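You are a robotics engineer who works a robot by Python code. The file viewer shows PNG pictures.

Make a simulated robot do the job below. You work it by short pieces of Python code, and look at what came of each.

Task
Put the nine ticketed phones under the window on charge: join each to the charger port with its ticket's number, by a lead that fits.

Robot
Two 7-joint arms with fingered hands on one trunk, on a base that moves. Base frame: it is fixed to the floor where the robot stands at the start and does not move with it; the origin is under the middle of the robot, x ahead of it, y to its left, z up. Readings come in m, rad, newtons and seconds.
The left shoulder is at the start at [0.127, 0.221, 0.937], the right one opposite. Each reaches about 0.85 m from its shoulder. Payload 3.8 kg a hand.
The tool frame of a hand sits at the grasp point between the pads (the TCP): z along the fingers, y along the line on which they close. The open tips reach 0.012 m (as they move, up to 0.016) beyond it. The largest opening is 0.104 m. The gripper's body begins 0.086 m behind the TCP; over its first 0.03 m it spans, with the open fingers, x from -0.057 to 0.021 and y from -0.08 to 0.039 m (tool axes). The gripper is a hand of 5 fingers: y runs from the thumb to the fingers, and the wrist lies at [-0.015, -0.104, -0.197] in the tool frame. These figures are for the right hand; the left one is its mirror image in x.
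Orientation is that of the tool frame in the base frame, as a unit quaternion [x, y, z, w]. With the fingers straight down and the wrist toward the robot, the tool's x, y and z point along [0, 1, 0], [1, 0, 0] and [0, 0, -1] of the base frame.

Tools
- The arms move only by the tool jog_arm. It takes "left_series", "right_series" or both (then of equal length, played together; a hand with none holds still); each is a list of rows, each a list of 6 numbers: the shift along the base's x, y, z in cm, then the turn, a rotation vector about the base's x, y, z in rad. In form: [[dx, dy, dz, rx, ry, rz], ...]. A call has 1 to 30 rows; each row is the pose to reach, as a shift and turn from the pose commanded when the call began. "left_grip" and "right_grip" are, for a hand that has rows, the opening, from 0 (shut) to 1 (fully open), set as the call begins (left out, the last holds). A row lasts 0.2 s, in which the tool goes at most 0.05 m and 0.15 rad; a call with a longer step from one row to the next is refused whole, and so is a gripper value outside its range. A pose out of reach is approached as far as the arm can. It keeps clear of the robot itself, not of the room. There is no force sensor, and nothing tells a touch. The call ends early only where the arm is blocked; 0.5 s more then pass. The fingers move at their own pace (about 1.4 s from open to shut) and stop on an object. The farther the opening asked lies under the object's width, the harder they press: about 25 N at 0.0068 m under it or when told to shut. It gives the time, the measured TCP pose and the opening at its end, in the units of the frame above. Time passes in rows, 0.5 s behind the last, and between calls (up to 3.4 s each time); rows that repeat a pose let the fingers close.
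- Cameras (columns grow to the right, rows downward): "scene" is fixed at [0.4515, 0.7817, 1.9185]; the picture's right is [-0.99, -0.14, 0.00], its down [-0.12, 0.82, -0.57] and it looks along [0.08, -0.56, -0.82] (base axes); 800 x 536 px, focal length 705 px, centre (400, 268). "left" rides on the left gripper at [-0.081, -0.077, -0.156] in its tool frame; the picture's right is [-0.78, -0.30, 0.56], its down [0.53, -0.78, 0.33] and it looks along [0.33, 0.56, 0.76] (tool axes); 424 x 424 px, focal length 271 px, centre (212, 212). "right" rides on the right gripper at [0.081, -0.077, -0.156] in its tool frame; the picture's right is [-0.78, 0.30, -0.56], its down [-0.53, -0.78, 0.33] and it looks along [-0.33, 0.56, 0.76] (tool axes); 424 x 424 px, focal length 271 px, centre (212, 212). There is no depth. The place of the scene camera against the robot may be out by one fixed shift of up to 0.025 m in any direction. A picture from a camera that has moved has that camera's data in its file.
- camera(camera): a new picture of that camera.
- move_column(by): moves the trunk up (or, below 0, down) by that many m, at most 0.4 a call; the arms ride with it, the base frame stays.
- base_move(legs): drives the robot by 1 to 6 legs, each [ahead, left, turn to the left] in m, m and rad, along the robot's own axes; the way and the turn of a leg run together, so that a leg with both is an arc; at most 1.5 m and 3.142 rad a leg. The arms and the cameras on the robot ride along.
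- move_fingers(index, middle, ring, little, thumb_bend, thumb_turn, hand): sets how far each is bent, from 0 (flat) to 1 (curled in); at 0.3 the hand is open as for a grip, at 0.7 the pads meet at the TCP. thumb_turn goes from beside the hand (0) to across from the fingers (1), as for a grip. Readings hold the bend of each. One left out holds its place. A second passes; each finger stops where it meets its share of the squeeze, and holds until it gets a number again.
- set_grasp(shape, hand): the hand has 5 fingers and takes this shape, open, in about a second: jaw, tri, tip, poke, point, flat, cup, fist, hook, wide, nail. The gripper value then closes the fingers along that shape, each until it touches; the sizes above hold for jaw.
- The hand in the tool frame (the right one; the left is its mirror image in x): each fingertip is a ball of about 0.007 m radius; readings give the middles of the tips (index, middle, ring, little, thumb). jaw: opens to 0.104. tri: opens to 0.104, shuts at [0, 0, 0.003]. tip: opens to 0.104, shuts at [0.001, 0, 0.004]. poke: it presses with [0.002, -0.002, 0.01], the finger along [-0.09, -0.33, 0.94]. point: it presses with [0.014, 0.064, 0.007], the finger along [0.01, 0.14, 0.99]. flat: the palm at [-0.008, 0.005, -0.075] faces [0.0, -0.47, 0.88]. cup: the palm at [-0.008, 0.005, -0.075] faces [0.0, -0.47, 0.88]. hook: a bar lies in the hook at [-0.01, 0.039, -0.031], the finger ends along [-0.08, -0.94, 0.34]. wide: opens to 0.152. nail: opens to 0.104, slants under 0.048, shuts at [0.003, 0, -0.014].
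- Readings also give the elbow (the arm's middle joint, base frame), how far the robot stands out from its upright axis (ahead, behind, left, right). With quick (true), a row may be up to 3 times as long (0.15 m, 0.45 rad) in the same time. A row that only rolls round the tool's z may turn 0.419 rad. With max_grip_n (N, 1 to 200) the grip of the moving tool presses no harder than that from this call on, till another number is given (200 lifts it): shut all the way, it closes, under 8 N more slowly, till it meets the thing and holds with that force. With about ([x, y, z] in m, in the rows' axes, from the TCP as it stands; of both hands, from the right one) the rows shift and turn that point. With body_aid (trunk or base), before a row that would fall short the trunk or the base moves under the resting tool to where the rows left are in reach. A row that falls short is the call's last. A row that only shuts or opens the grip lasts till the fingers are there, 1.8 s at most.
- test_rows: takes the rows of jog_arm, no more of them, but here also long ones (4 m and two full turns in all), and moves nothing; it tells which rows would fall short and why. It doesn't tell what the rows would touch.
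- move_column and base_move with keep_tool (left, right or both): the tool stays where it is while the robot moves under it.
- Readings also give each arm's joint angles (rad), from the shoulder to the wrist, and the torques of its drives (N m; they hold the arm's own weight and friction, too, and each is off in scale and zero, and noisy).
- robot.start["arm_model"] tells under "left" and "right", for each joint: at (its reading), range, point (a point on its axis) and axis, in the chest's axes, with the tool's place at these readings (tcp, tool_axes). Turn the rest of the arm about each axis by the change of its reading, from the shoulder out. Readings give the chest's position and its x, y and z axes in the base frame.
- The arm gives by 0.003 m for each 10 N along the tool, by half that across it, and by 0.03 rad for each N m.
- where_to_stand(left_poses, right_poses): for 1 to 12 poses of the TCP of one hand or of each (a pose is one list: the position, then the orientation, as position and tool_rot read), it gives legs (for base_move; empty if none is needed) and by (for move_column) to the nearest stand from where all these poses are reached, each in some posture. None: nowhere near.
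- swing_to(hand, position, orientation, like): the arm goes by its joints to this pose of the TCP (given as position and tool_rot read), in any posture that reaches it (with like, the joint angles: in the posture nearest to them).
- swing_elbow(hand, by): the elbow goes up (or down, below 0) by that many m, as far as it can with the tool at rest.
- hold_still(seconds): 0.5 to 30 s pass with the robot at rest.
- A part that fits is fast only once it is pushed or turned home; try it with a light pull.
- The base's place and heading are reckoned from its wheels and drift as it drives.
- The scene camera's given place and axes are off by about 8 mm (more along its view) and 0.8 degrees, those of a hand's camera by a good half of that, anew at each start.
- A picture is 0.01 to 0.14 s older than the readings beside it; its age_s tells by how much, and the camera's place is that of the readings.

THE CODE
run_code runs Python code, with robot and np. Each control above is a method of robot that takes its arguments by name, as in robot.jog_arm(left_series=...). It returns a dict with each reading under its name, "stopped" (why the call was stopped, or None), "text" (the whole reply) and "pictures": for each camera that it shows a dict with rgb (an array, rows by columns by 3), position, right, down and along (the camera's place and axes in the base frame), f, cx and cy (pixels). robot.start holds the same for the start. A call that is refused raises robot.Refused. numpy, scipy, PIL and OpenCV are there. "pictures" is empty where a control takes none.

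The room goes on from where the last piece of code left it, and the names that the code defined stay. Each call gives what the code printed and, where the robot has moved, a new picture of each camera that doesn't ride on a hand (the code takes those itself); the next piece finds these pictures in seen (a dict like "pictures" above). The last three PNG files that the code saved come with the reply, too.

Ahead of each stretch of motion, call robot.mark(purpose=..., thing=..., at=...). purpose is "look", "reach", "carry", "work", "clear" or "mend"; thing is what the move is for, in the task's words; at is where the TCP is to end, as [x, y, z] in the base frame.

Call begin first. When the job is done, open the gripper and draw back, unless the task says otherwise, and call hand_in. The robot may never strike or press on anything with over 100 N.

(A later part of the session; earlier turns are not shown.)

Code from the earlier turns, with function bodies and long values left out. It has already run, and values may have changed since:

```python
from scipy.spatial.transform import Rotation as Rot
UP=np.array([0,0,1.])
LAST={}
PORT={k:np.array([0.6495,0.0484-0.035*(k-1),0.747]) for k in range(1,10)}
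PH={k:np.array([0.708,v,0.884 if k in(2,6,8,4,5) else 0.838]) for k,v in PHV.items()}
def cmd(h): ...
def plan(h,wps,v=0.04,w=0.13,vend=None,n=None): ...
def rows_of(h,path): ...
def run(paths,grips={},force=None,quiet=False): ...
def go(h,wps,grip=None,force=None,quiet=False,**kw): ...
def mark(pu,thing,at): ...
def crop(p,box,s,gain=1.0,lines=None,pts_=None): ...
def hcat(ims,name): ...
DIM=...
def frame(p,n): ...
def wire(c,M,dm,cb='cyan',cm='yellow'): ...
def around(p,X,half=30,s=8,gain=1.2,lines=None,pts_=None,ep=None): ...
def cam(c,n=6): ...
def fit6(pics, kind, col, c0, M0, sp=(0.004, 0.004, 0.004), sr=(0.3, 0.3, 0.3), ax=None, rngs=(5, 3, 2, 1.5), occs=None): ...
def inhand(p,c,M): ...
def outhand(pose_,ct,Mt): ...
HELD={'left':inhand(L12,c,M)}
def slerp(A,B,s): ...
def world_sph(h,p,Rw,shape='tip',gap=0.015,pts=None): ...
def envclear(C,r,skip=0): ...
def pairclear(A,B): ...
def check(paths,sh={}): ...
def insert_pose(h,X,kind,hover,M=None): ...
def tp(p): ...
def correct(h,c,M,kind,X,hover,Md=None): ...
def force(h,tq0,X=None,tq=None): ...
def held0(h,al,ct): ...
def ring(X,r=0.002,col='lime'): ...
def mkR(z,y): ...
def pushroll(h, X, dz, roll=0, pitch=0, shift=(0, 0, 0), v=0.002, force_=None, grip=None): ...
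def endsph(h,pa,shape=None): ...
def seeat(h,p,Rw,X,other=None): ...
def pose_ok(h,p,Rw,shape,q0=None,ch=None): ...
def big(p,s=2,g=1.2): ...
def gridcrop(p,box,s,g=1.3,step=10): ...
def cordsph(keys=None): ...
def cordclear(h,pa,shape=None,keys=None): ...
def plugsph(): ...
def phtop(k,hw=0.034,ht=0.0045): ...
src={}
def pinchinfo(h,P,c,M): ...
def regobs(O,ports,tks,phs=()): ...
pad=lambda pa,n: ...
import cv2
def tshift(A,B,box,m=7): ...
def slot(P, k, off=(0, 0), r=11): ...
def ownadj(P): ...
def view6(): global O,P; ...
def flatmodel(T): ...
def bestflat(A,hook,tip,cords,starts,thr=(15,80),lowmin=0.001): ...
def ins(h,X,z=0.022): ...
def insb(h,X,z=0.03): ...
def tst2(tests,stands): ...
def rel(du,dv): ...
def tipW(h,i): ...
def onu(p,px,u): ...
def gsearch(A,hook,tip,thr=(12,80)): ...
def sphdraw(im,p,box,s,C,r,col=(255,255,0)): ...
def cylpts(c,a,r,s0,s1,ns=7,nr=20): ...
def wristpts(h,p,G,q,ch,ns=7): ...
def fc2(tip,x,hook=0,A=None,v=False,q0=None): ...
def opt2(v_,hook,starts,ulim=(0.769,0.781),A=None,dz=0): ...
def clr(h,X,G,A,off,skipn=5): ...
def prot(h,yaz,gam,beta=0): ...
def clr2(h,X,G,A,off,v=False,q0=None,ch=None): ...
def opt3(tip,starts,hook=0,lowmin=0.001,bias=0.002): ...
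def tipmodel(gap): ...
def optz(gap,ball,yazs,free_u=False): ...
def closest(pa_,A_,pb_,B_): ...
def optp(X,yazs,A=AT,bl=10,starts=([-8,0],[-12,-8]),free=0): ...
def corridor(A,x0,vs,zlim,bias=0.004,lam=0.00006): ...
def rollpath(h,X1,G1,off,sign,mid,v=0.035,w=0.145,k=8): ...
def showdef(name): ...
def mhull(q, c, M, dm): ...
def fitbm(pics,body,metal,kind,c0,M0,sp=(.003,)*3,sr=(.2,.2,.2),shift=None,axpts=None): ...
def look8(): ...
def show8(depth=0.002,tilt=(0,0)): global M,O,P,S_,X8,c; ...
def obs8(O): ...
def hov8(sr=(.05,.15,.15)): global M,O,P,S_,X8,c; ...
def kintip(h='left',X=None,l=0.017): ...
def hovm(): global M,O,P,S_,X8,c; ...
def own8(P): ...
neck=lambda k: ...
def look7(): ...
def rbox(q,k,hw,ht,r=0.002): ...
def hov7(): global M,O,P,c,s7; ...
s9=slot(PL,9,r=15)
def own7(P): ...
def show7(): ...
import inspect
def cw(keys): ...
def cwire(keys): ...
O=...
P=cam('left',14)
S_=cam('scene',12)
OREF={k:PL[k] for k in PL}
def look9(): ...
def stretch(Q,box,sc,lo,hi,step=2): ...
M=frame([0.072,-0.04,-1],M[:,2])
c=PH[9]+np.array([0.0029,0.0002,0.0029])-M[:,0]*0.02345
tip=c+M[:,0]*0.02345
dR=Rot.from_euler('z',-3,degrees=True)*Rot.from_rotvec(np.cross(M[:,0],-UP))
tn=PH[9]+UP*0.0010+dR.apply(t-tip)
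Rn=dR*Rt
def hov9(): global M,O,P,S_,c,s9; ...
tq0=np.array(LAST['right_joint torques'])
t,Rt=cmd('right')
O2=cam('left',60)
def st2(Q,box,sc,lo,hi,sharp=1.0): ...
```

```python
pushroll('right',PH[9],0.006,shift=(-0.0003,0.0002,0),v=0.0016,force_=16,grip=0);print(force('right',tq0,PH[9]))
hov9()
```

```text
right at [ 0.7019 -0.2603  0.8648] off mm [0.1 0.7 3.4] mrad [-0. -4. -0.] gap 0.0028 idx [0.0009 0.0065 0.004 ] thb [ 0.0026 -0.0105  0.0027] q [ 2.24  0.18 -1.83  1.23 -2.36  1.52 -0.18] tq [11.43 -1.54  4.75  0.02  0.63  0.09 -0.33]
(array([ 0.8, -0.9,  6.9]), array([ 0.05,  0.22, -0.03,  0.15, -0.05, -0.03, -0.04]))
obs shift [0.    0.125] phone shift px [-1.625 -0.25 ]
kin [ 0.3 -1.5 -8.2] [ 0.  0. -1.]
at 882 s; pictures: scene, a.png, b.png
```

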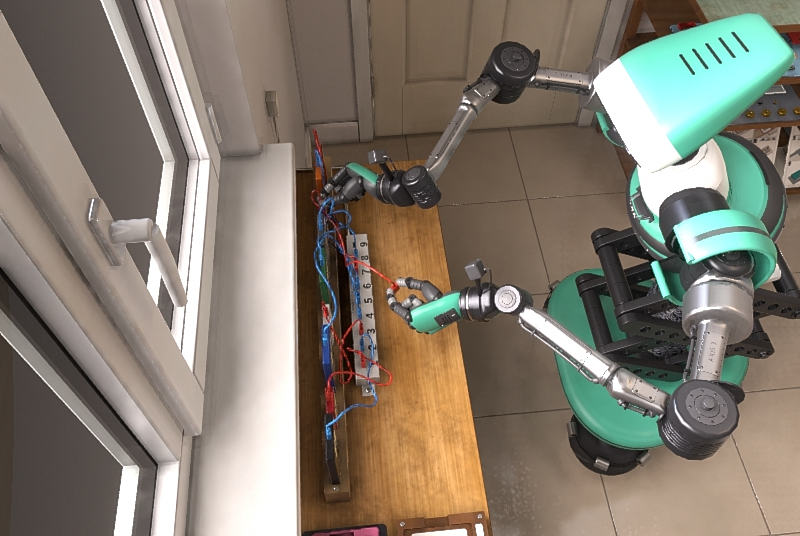

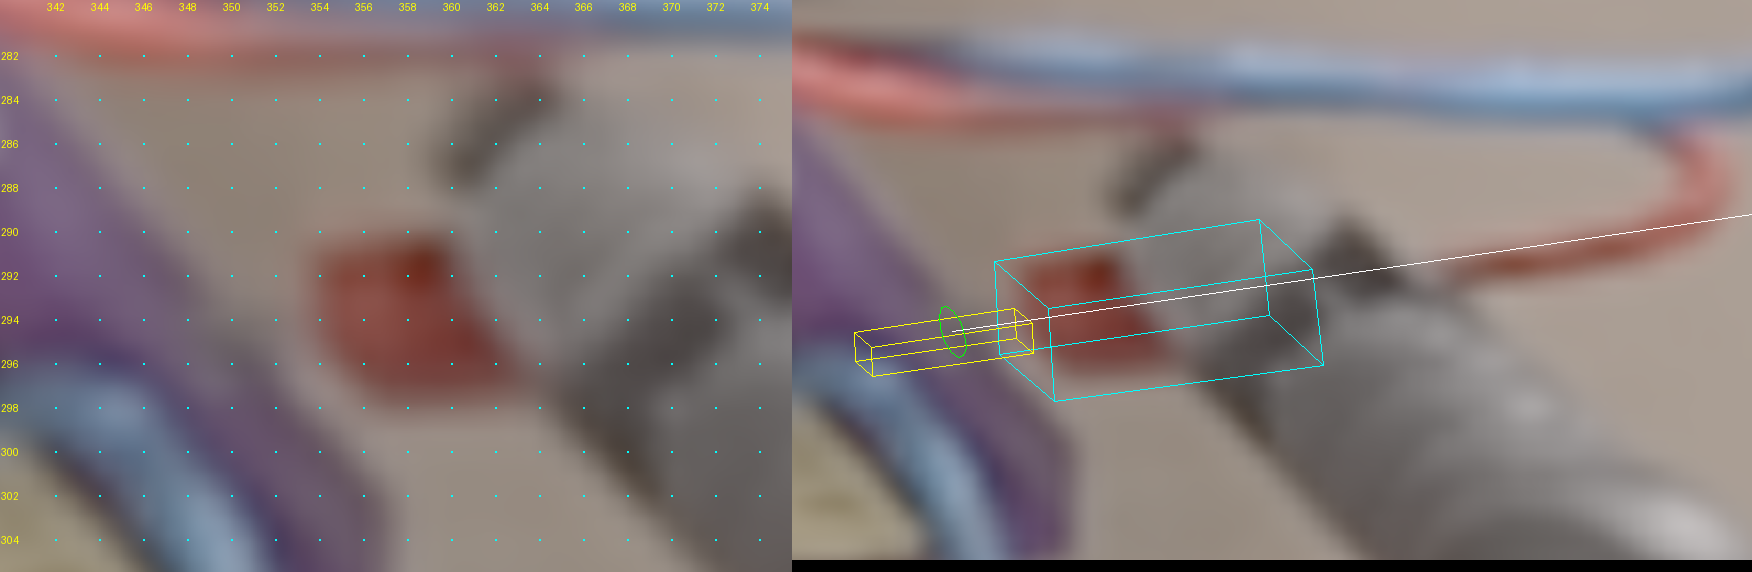

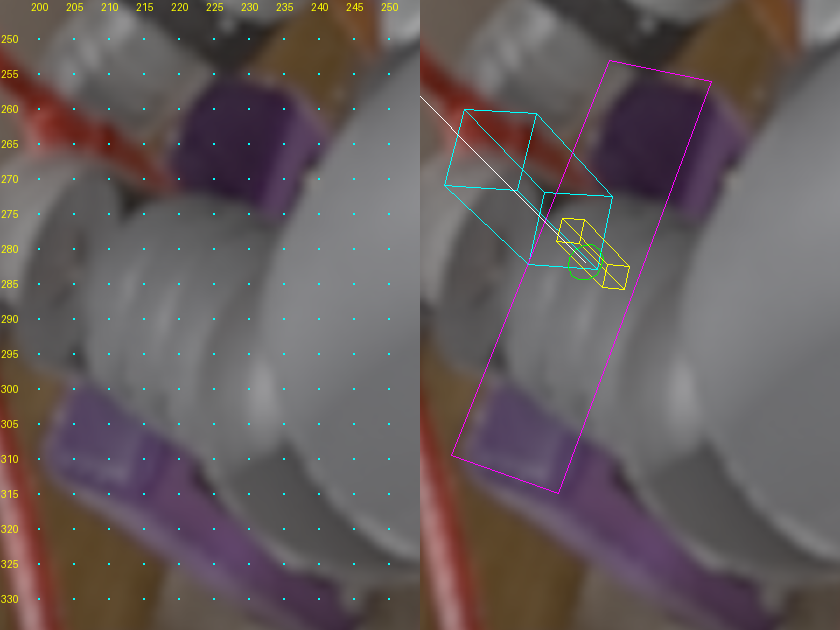

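```python
pushroll('right',PH[9],0.008,shift=(0.0006,0.0016,0),v=0.0018);print(force('right',tq0,PH[9]))
hov9()
```

```text
right at [ 0.7015 -0.2597  0.859 ] off mm [-0.8 -0.3  5.6] mrad [-0. -4. -0.] gap 0.0028 idx [0.002  0.0067 0.0041] thb [ 0.0026 -0.0105  0.0027] q [ 2.23  0.18 -1.83  1.23 -2.37  1.51 -0.17] tq [11.27 -1.9   4.44  0.44  0.69 -0.03 -0.31]
(array([ 0.8, -1.3,  7.4]), array([ 0.22,  0.16, -0.34,  0.35, -0.1 , -0.03, -0.02]))
obs shift [ 0.125 -0.125] phone shift px [-3.875 -0.25 ]
kin [  0.4   0.2 -14.7] [ 0.  0. -1.]
at 884 s; pictures: scene, a.png, b.png
```

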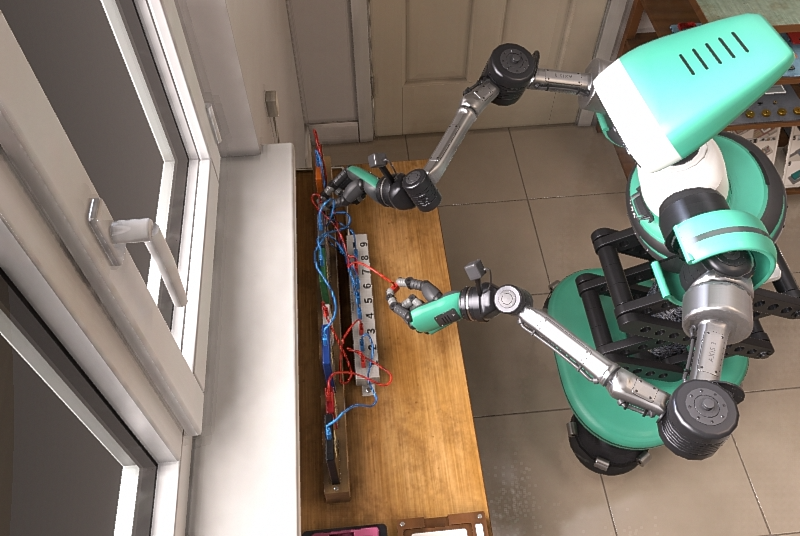

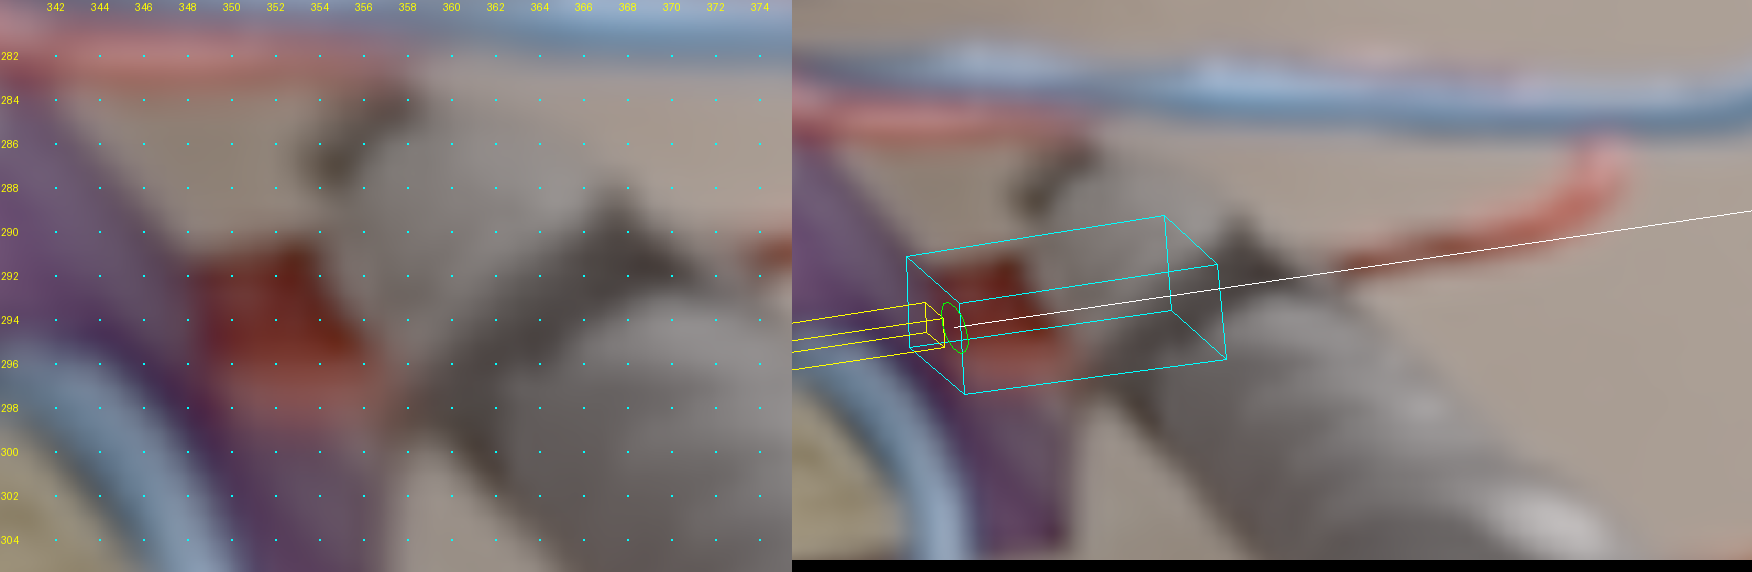

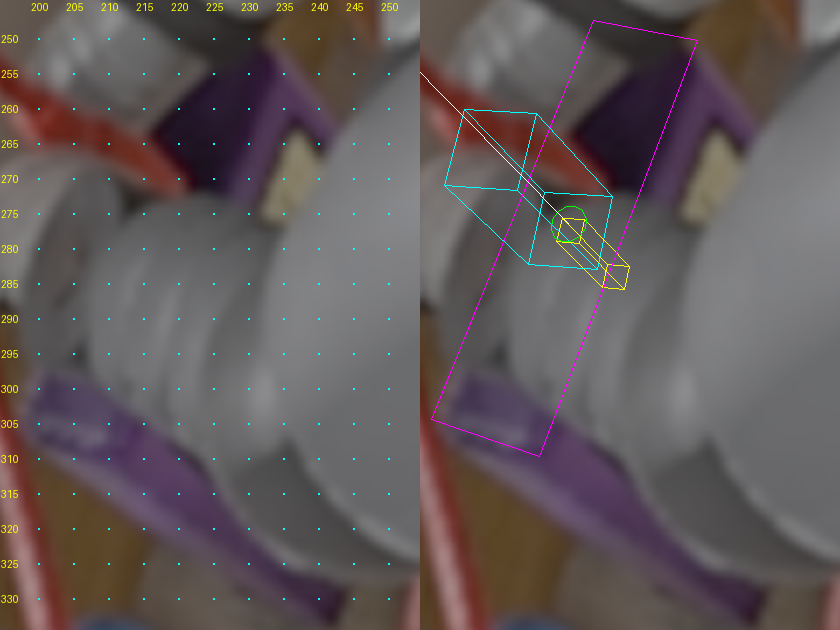

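```python
pushroll('right',PH[9],0.004,shift=(0.0,-0.0004,0),v=0.0018);print(force('right',tq0,PH[9]))
hov9();Oa=O
hcat([st2(Oa,(338,282,366,308),30,15,110)],'c.png')
```

```text
right at [ 0.7012 -0.2592  0.8578] off mm [-1.1  0.6  8.4] mrad [ 1. -9.  0.] gap 0.0025 idx [0.002  0.0067 0.0041] thb [ 0.0026 -0.0105  0.0027] q [ 2.23  0.18 -1.83  1.23 -2.37  1.51 -0.16] tq [ 8.13 -2.38  3.33  0.94  1.39 -0.2  -0.47]
(array([-0.3, -1.8, 11.8]), array([-0.  , -0.  , -0.3 ,  0.32, -0.18,  0.01, -0.03]))
obs shift [-0.125  0.   ] phone shift px [-3.625 -0.625]
kin [ -0.5   0.2 -16.1] [ 0.005  0.001 -1.   ]
at 885 s; pictures: scene, a.png, b.png, c.png
```

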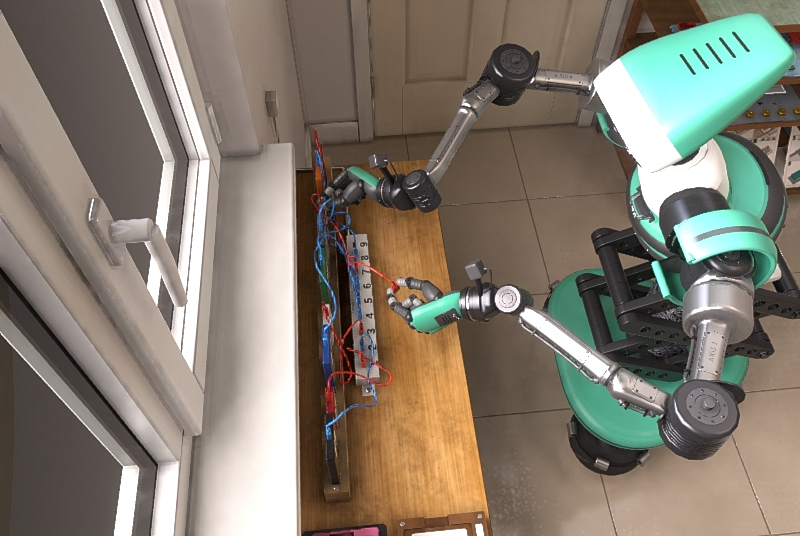

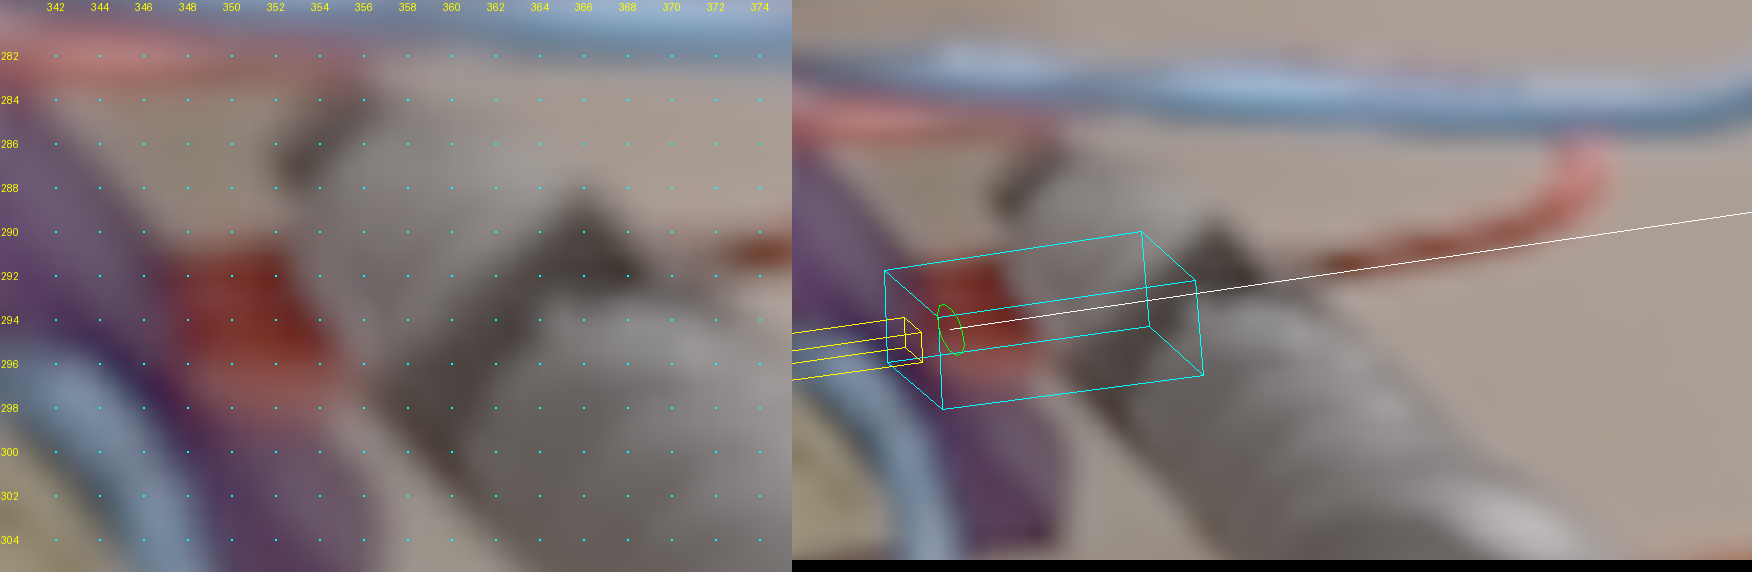

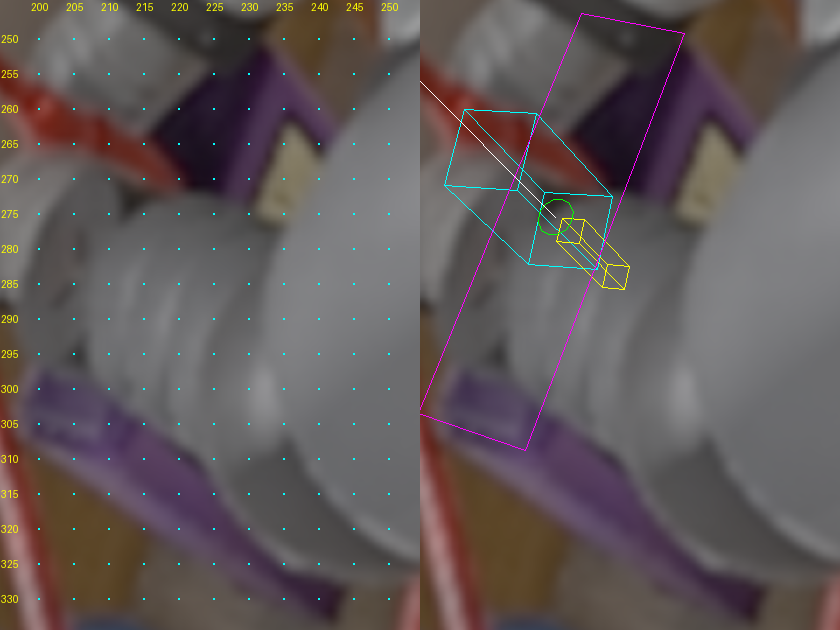

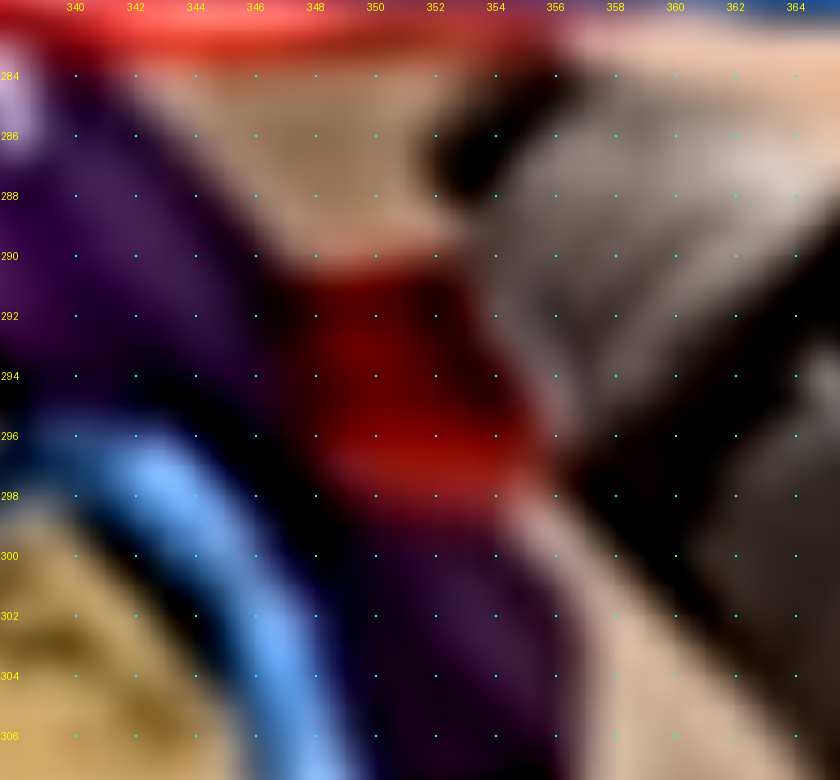

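```python
Pa=P
pushroll('right',PH[9],-0.0165,shift=(0.0,-0.0008,0),v=0.004);print(force('right',tq0,PH[9]))
hov9();hcat([gridcrop(Oa,(334,280,370,312),22,2.0,2),gridcrop(O,(334,280,370,312),22,2.0,2)],'a.png')
hcat([gridcrop(Pa,(190,240,250,335),8,1.8,5),gridcrop(P,(190,240,250,335),8,1.8,5)],'b.png')
```

```text
right at [ 0.7011 -0.2584  0.8661] off mm [-1.3  2.1  0.2] mrad [2. 2. 1.] gap 0.002 idx [0.0018 0.007  0.0044] thb [ 0.0007 -0.0105  0.0017] q [ 2.24  0.18 -1.82  1.23 -2.35  1.52 -0.18] tq [17.43 -0.16  7.07 -1.18 -0.95  0.24 -0.04]
(array([ 1.4,  0. , -1.8]), array([ 0.26,  0.79,  0.05,  0.27,  0.04, -0.13, -0.07]))
obs shift [-0.5    0.375] phone shift px [ 3.375 -1.125]
kin [-0.5 -0.2 -7.9] [-0.006  0.001 -1.   ]
at 886 s; pictures: scene, a.png, b.png
```

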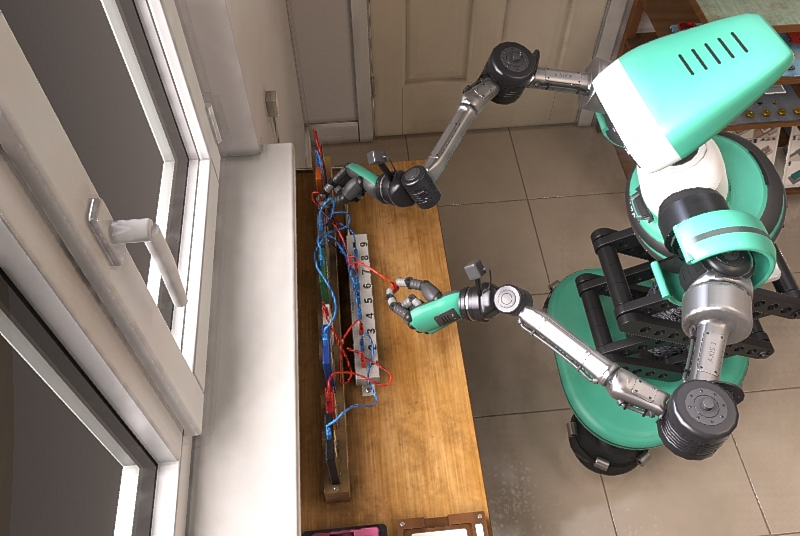

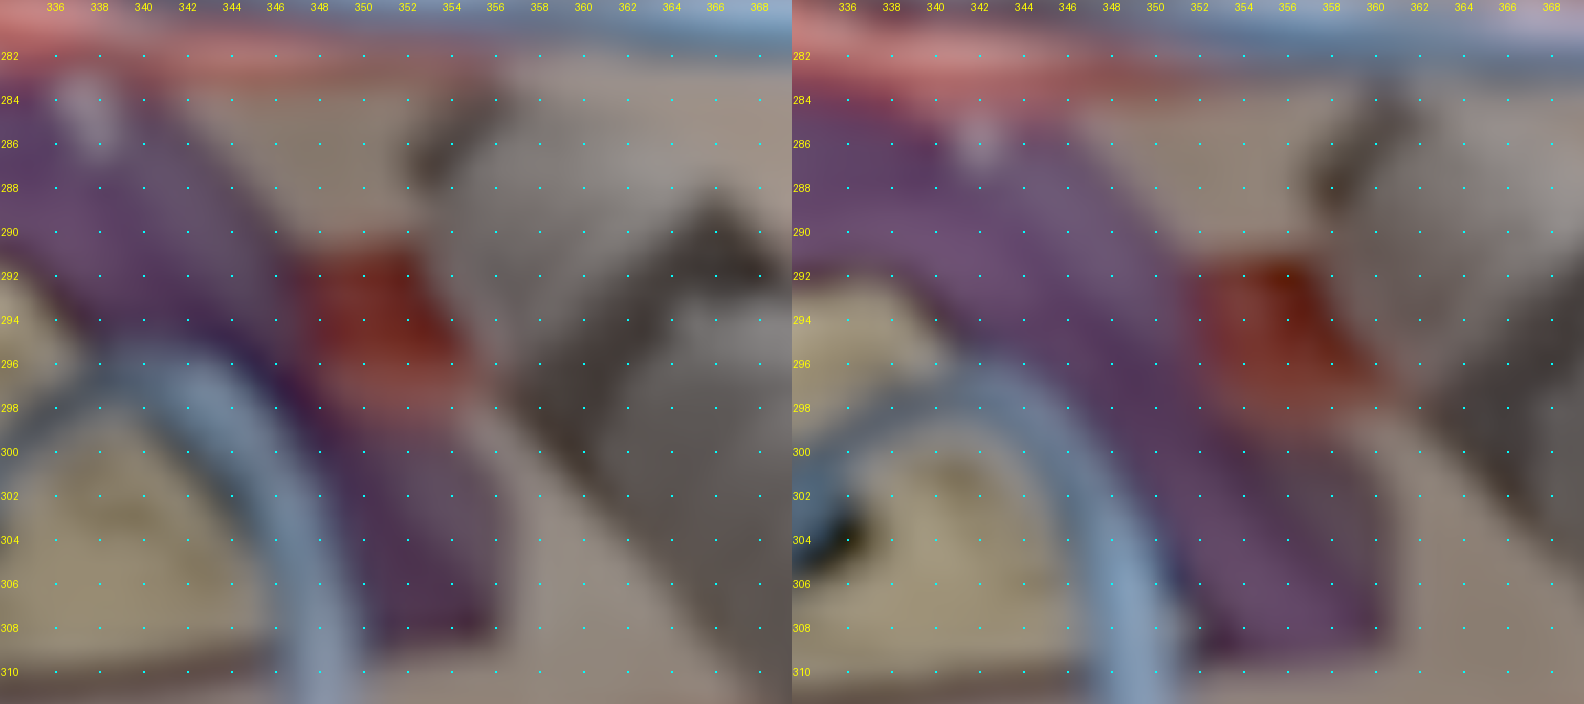

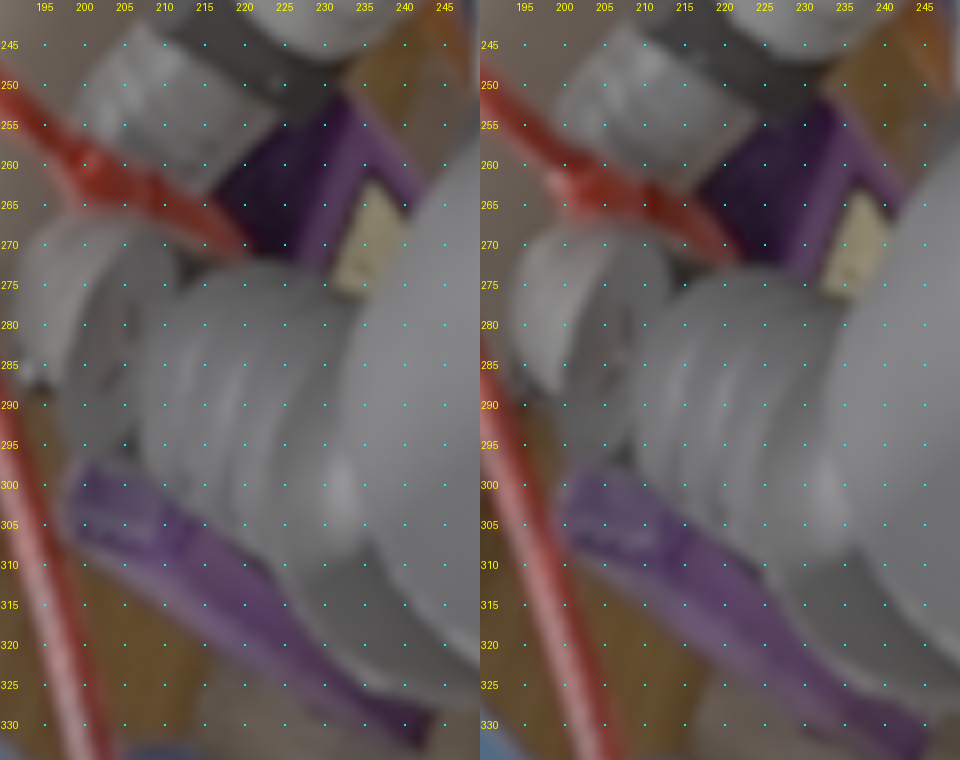

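```python
t,Rt=cmd('right');zr=Rt.apply([0,0,1]);tset=t+np.array([0,0.0004,-0.0080])
mark('work','round plug in phone 9: set the phone back after the pull',tset)
go('right',[(tset,Rt)],v=0.004);print(force('right',tq0,PH[9]));hov9()
X=PORT[9];po,Ro=X+np.array([-0.092,-0.18,0.047]),mkR([0.65,0.71,-0.26],[0.6,-0.68,-0.40])
PL=cam('left',14);S_=cam('scene',14)
c,M,E,x=fit6([PL,S_],'A','red',*outhand(tp(PL),*HELD['left']),sp=(.0012,)*3,sr=(.08,.15,.08),rngs=(4,3,2,1.5));pinchinfo('left',PL,c,M)
hcat([around(PL,c,30,10,1.5,wire(c,M,DIM['A']),None,E[0]),around(S_,c,15,20,1.3,wire(c,M,DIM['A']),None,E[1])],'b.png')
hcat([gridcrop(PL,(190,160,424,380),4,1.5,20),gridcrop(S_,(300,175,410,305),7,1.3,10)],'c.png')
```

```text
right at [ 0.7019 -0.2585  0.8603] off mm [-0.5  1.7  2.4] mrad [-1.  0.  1.] gap 0.002 idx [0.0025 0.0054 0.0047] thb [ 0.0007 -0.0113  0.0017] q [ 2.23  0.18 -1.83  1.23 -2.36  1.51 -0.18] tq [14.28 -0.49  5.41 -0.71 -0.32  0.23 -0.15]
(array([0.2, 0.1, 2.9]), array([ 0.18,  0.39, -0.24,  0.42, -0.11, -0.05, -0.03]))
obs shift [0.    0.125] phone shift px [ 0.25  -1.125]
kin [  0.4   0.9 -13.9] [-0.004  0.    -1.   ]
c [ 0.5768 -0.0523  0.8487] axis [-0.1728 -0.3022 -0.9374] in hand [ 0.0053 -0.0004  0.0052] alpha 24.8 pinch (along,width,thick) [-6.8 -0.8 -0.6] y [-0.035 -0.999 -0.012]
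at 887 s; pictures: scene, a.png, b.png, c.png
```

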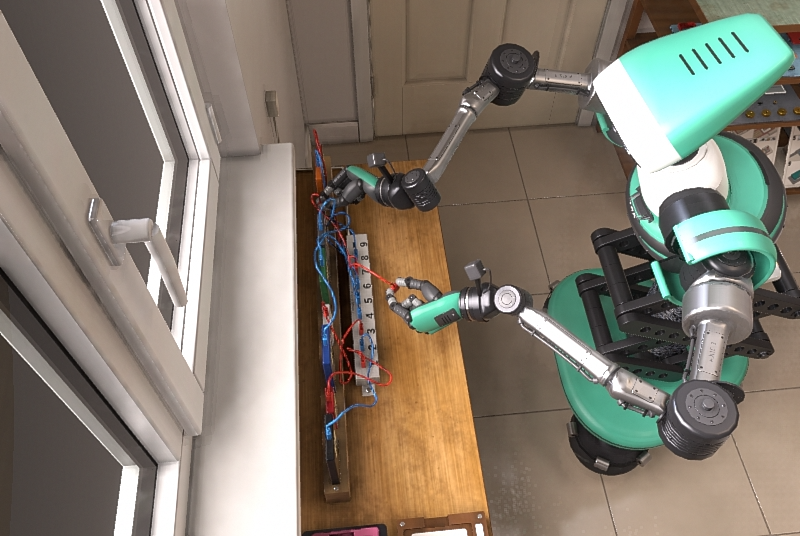

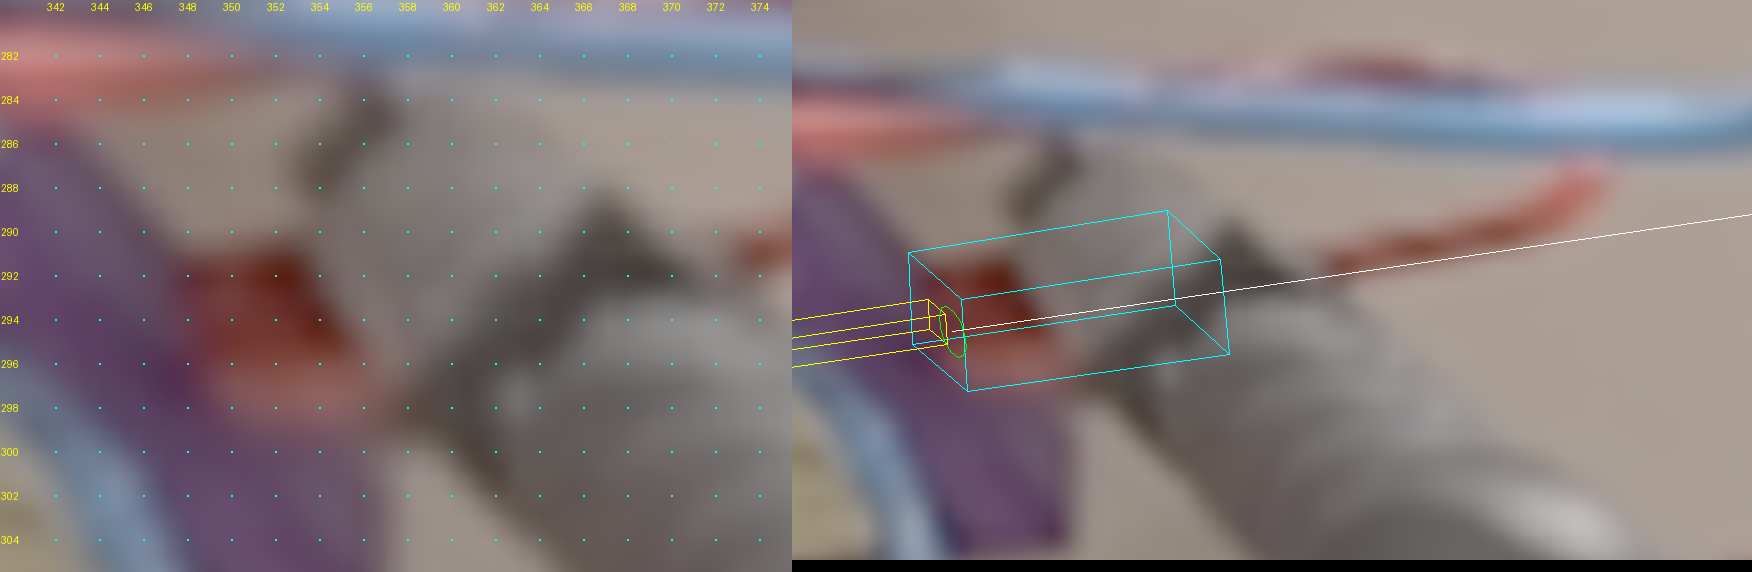

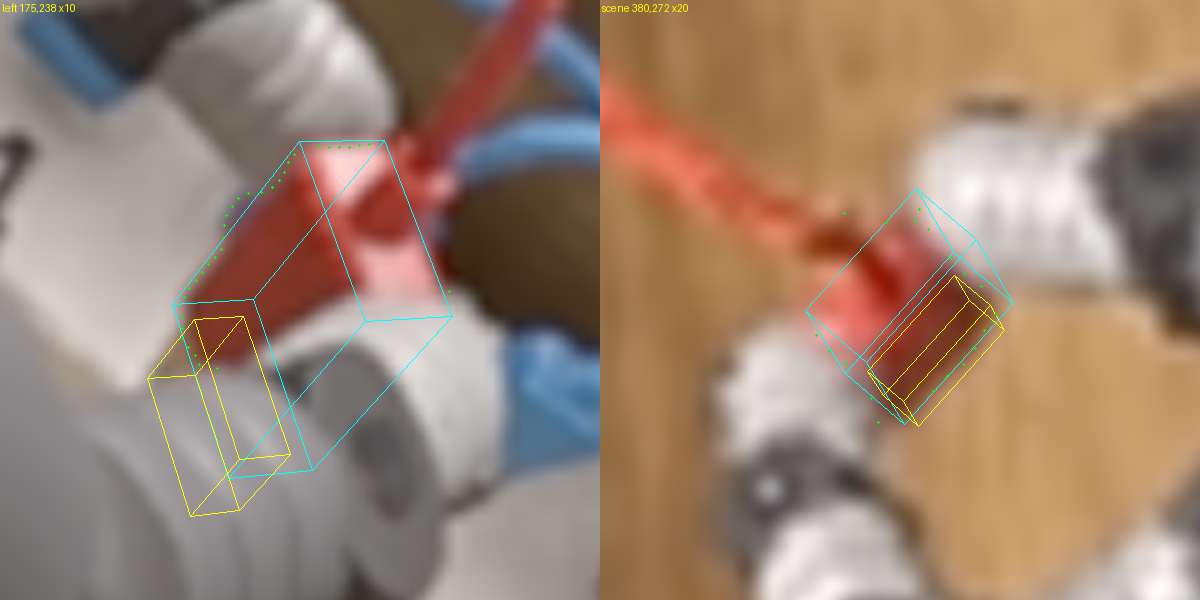

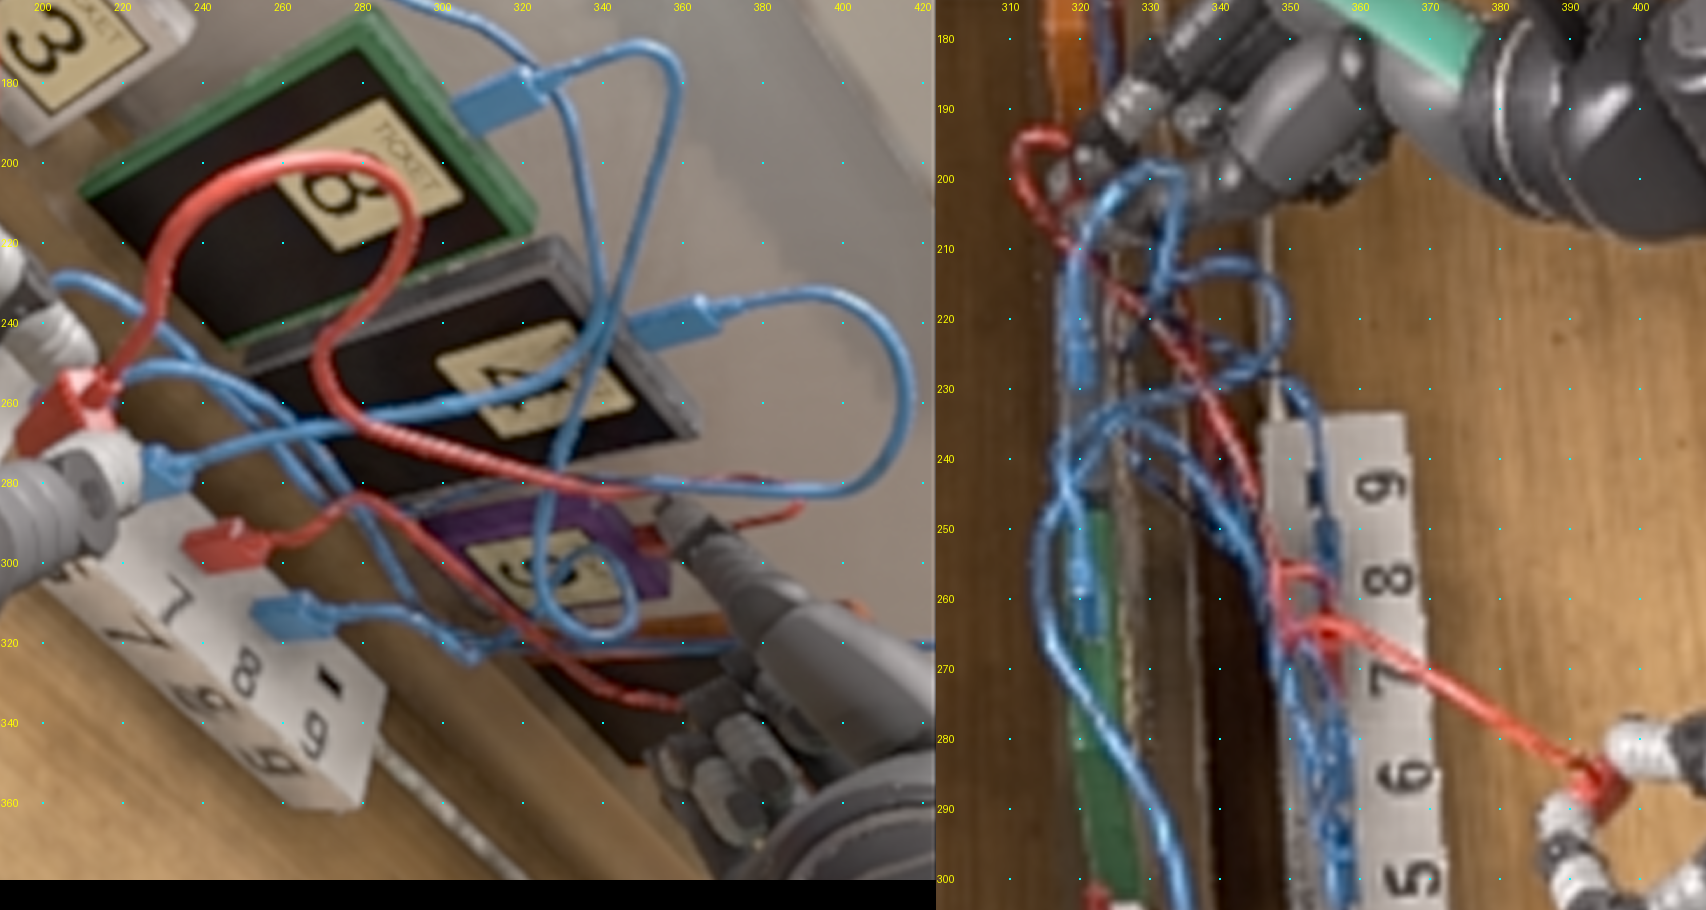

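```python
HELD['left']=held0('left',26,(0.0053,-0.0006,0.0048))
t,Rt=cmd('right');zr=Rt.apply([0,0,1])
paR=[(t,Rt)]*2+plan('right',[(t-zr*0.03+UP*0.002,Rt),(t-zr*0.085+np.array([0,-0.02,-0.005]),slerp(Rt,Ro,0.15)),((0.58,-0.36,0.86),slerp(Rt,Ro,0.65)),(po,Ro)],v=0.024,vend=0.012)[1:]
ph,Gh=insert_pose('left',X,'A',0.008);p0,R0=cmd('left')
paL=[(p0,R0)]*6+plan('left',[(np.array([0.57,-0.15,0.835]),slerp(R0,Gh,0.6)),(np.array([0.595,-0.222,0.80]),Gh),(ph+np.array([-0.02,0,0.003]),Gh),(ph,Gh)],v=0.018,w=0.11,vend=0.005)
check({'left':paL,'right':paR},{'left':('tip',0.013),'right':('tip',0.015)});cordclear('right',paR,('tip',0.015));cordclear('left',paL,('tip',0.013));print([round(float(pairclear(world_sph('left',*pp,'tip',0.013),plugsph())),3) for pp in paL[-4:]])
n=max(len(paL),len(paR));print(robot.test_rows(left_series=rows_of('left',pad(paL,n)),right_series=rows_of('right',pad(paR,n)))['text'][:100],len(paL),len(paR))
seeat('right',po,Ro,X+UP*0.003,endsph('left',paL))
pI,RI=insert_pose('left',X,'A',-0.011);q,e,m,sp=pose_ok('left',pI,RI,('tip',0.013));print('seated',np.round(pI,3),'e%.3f m%.2f'%(e,m),np.round(q,2),envclear(*sp),pairclear(sp,cordsph()))
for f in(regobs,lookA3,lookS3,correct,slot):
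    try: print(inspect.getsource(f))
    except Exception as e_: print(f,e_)
```

```text
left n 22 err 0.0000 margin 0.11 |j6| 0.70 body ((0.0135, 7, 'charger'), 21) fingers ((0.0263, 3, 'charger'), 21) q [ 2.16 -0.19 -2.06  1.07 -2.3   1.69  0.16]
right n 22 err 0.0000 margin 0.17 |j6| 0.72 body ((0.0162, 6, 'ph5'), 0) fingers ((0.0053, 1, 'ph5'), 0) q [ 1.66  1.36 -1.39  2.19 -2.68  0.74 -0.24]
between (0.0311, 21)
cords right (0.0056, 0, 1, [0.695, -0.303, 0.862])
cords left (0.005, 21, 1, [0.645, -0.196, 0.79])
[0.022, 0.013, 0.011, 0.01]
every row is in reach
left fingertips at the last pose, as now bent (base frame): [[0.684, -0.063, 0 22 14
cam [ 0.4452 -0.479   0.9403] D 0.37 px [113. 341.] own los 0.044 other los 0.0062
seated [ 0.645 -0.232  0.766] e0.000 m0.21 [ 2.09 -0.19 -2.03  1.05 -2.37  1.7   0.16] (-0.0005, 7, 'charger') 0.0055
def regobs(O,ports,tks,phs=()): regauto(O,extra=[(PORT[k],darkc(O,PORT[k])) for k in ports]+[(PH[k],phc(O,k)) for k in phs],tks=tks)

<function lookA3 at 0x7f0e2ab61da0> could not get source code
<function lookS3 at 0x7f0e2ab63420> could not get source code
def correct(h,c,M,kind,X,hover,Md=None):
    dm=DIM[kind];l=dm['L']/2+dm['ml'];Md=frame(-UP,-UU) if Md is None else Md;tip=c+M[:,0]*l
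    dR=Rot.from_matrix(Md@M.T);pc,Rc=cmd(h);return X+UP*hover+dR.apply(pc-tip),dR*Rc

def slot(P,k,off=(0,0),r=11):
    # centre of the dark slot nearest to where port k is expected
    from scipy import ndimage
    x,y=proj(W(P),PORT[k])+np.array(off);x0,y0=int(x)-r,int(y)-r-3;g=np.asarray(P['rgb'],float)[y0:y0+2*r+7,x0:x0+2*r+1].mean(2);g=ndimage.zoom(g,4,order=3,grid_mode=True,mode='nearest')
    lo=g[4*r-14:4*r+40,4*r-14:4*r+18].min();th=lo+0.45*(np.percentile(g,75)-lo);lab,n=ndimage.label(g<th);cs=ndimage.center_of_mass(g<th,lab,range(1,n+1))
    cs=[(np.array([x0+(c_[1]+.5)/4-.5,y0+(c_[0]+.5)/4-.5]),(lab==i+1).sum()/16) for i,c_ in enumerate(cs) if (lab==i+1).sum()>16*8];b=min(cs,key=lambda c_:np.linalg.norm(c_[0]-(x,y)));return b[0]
at 887 s; pictures: scene
```

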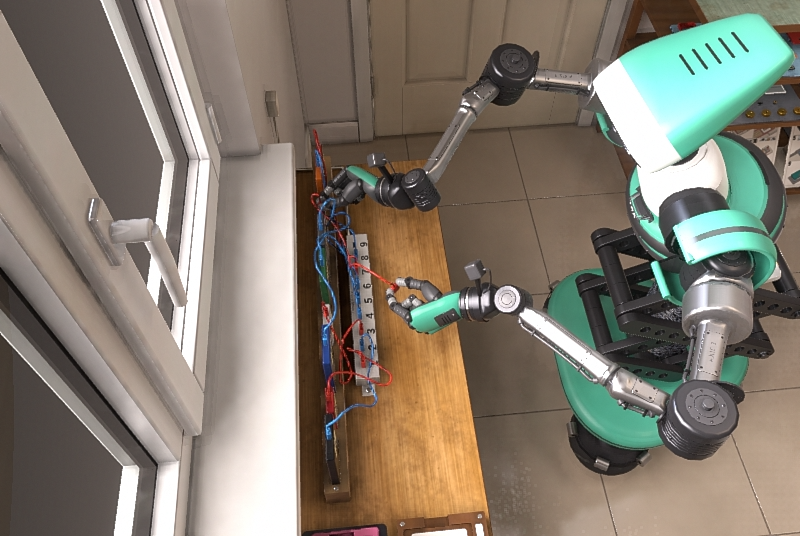

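```python
mark('carry','wide plug of the lead for phone 9 to port 9',ph)
run({'left':paL,'right':paR},{'right':0.15})
PL=cam('left',14);PR=cam('right',24)
hcat([big(PL,2,1.4),big(PR,2,1.4)],'b.png')
for k in sorted(src):
    s=src[k]
    for nm in('def lookA3','def lookS3','def regauto'):
        if nm in s and k<740:
            i=s.index(nm);last=(k,s[i:i+1500]);globals()['SRC_'+nm[4:]]=last
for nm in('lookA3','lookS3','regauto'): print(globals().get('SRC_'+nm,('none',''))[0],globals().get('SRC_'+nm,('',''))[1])
```

```text
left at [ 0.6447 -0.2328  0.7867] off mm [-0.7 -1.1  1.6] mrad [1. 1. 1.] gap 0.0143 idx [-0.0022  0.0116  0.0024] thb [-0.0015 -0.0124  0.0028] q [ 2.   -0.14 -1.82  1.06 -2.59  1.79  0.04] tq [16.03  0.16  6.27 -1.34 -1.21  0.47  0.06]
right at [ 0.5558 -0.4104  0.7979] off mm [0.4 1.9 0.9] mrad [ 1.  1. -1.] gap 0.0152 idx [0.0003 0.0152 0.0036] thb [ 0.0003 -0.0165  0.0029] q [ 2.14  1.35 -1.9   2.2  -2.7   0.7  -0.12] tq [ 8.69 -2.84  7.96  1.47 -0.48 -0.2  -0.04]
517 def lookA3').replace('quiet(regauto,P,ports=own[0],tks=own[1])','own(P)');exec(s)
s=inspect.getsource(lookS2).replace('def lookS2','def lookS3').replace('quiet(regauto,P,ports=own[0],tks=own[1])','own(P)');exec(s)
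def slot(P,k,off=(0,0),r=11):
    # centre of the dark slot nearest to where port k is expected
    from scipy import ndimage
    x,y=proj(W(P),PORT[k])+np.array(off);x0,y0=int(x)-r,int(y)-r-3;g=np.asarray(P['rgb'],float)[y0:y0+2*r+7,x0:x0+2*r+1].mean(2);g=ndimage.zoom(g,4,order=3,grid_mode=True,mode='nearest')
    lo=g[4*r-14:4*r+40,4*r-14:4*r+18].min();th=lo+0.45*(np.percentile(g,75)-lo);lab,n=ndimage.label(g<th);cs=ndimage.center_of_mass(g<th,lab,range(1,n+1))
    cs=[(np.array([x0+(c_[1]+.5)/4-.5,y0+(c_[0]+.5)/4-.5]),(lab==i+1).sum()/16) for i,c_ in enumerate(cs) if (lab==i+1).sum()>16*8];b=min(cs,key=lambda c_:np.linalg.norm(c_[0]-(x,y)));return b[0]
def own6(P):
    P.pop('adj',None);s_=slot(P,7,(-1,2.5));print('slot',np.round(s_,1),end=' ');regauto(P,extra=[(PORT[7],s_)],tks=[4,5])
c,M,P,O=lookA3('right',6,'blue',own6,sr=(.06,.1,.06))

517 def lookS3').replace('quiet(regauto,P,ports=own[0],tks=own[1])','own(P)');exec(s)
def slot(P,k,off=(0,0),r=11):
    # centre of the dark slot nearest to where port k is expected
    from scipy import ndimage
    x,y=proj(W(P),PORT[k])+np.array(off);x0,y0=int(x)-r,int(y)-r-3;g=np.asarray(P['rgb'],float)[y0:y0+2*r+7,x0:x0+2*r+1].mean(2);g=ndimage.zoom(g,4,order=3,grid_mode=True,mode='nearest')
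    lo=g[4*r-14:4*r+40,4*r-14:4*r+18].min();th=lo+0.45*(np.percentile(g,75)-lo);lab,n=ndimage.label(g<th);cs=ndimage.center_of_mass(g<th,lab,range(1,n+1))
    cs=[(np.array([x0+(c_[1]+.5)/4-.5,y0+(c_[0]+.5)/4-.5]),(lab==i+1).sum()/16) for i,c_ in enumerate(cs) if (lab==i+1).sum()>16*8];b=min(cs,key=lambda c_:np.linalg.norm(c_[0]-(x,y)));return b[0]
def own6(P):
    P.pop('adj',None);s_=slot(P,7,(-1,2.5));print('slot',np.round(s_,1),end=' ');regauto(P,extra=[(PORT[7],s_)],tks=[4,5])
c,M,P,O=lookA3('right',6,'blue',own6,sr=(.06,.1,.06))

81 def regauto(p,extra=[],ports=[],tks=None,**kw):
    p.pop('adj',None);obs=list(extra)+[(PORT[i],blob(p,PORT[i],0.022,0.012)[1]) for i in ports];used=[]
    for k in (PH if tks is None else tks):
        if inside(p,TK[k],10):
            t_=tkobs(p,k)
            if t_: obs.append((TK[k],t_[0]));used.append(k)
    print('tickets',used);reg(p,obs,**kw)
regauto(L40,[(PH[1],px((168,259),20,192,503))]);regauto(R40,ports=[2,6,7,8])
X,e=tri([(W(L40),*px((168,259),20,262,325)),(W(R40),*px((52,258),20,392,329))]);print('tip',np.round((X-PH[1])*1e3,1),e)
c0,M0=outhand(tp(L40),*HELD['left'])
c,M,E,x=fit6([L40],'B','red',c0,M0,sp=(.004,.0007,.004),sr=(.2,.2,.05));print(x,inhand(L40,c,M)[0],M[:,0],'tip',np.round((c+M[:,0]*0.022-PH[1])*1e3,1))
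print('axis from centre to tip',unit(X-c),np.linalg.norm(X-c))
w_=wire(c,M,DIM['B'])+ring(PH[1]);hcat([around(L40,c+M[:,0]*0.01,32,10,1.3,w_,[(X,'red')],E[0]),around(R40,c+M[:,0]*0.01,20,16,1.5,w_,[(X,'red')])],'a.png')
at 893 s; pictures: scene, b.png
```

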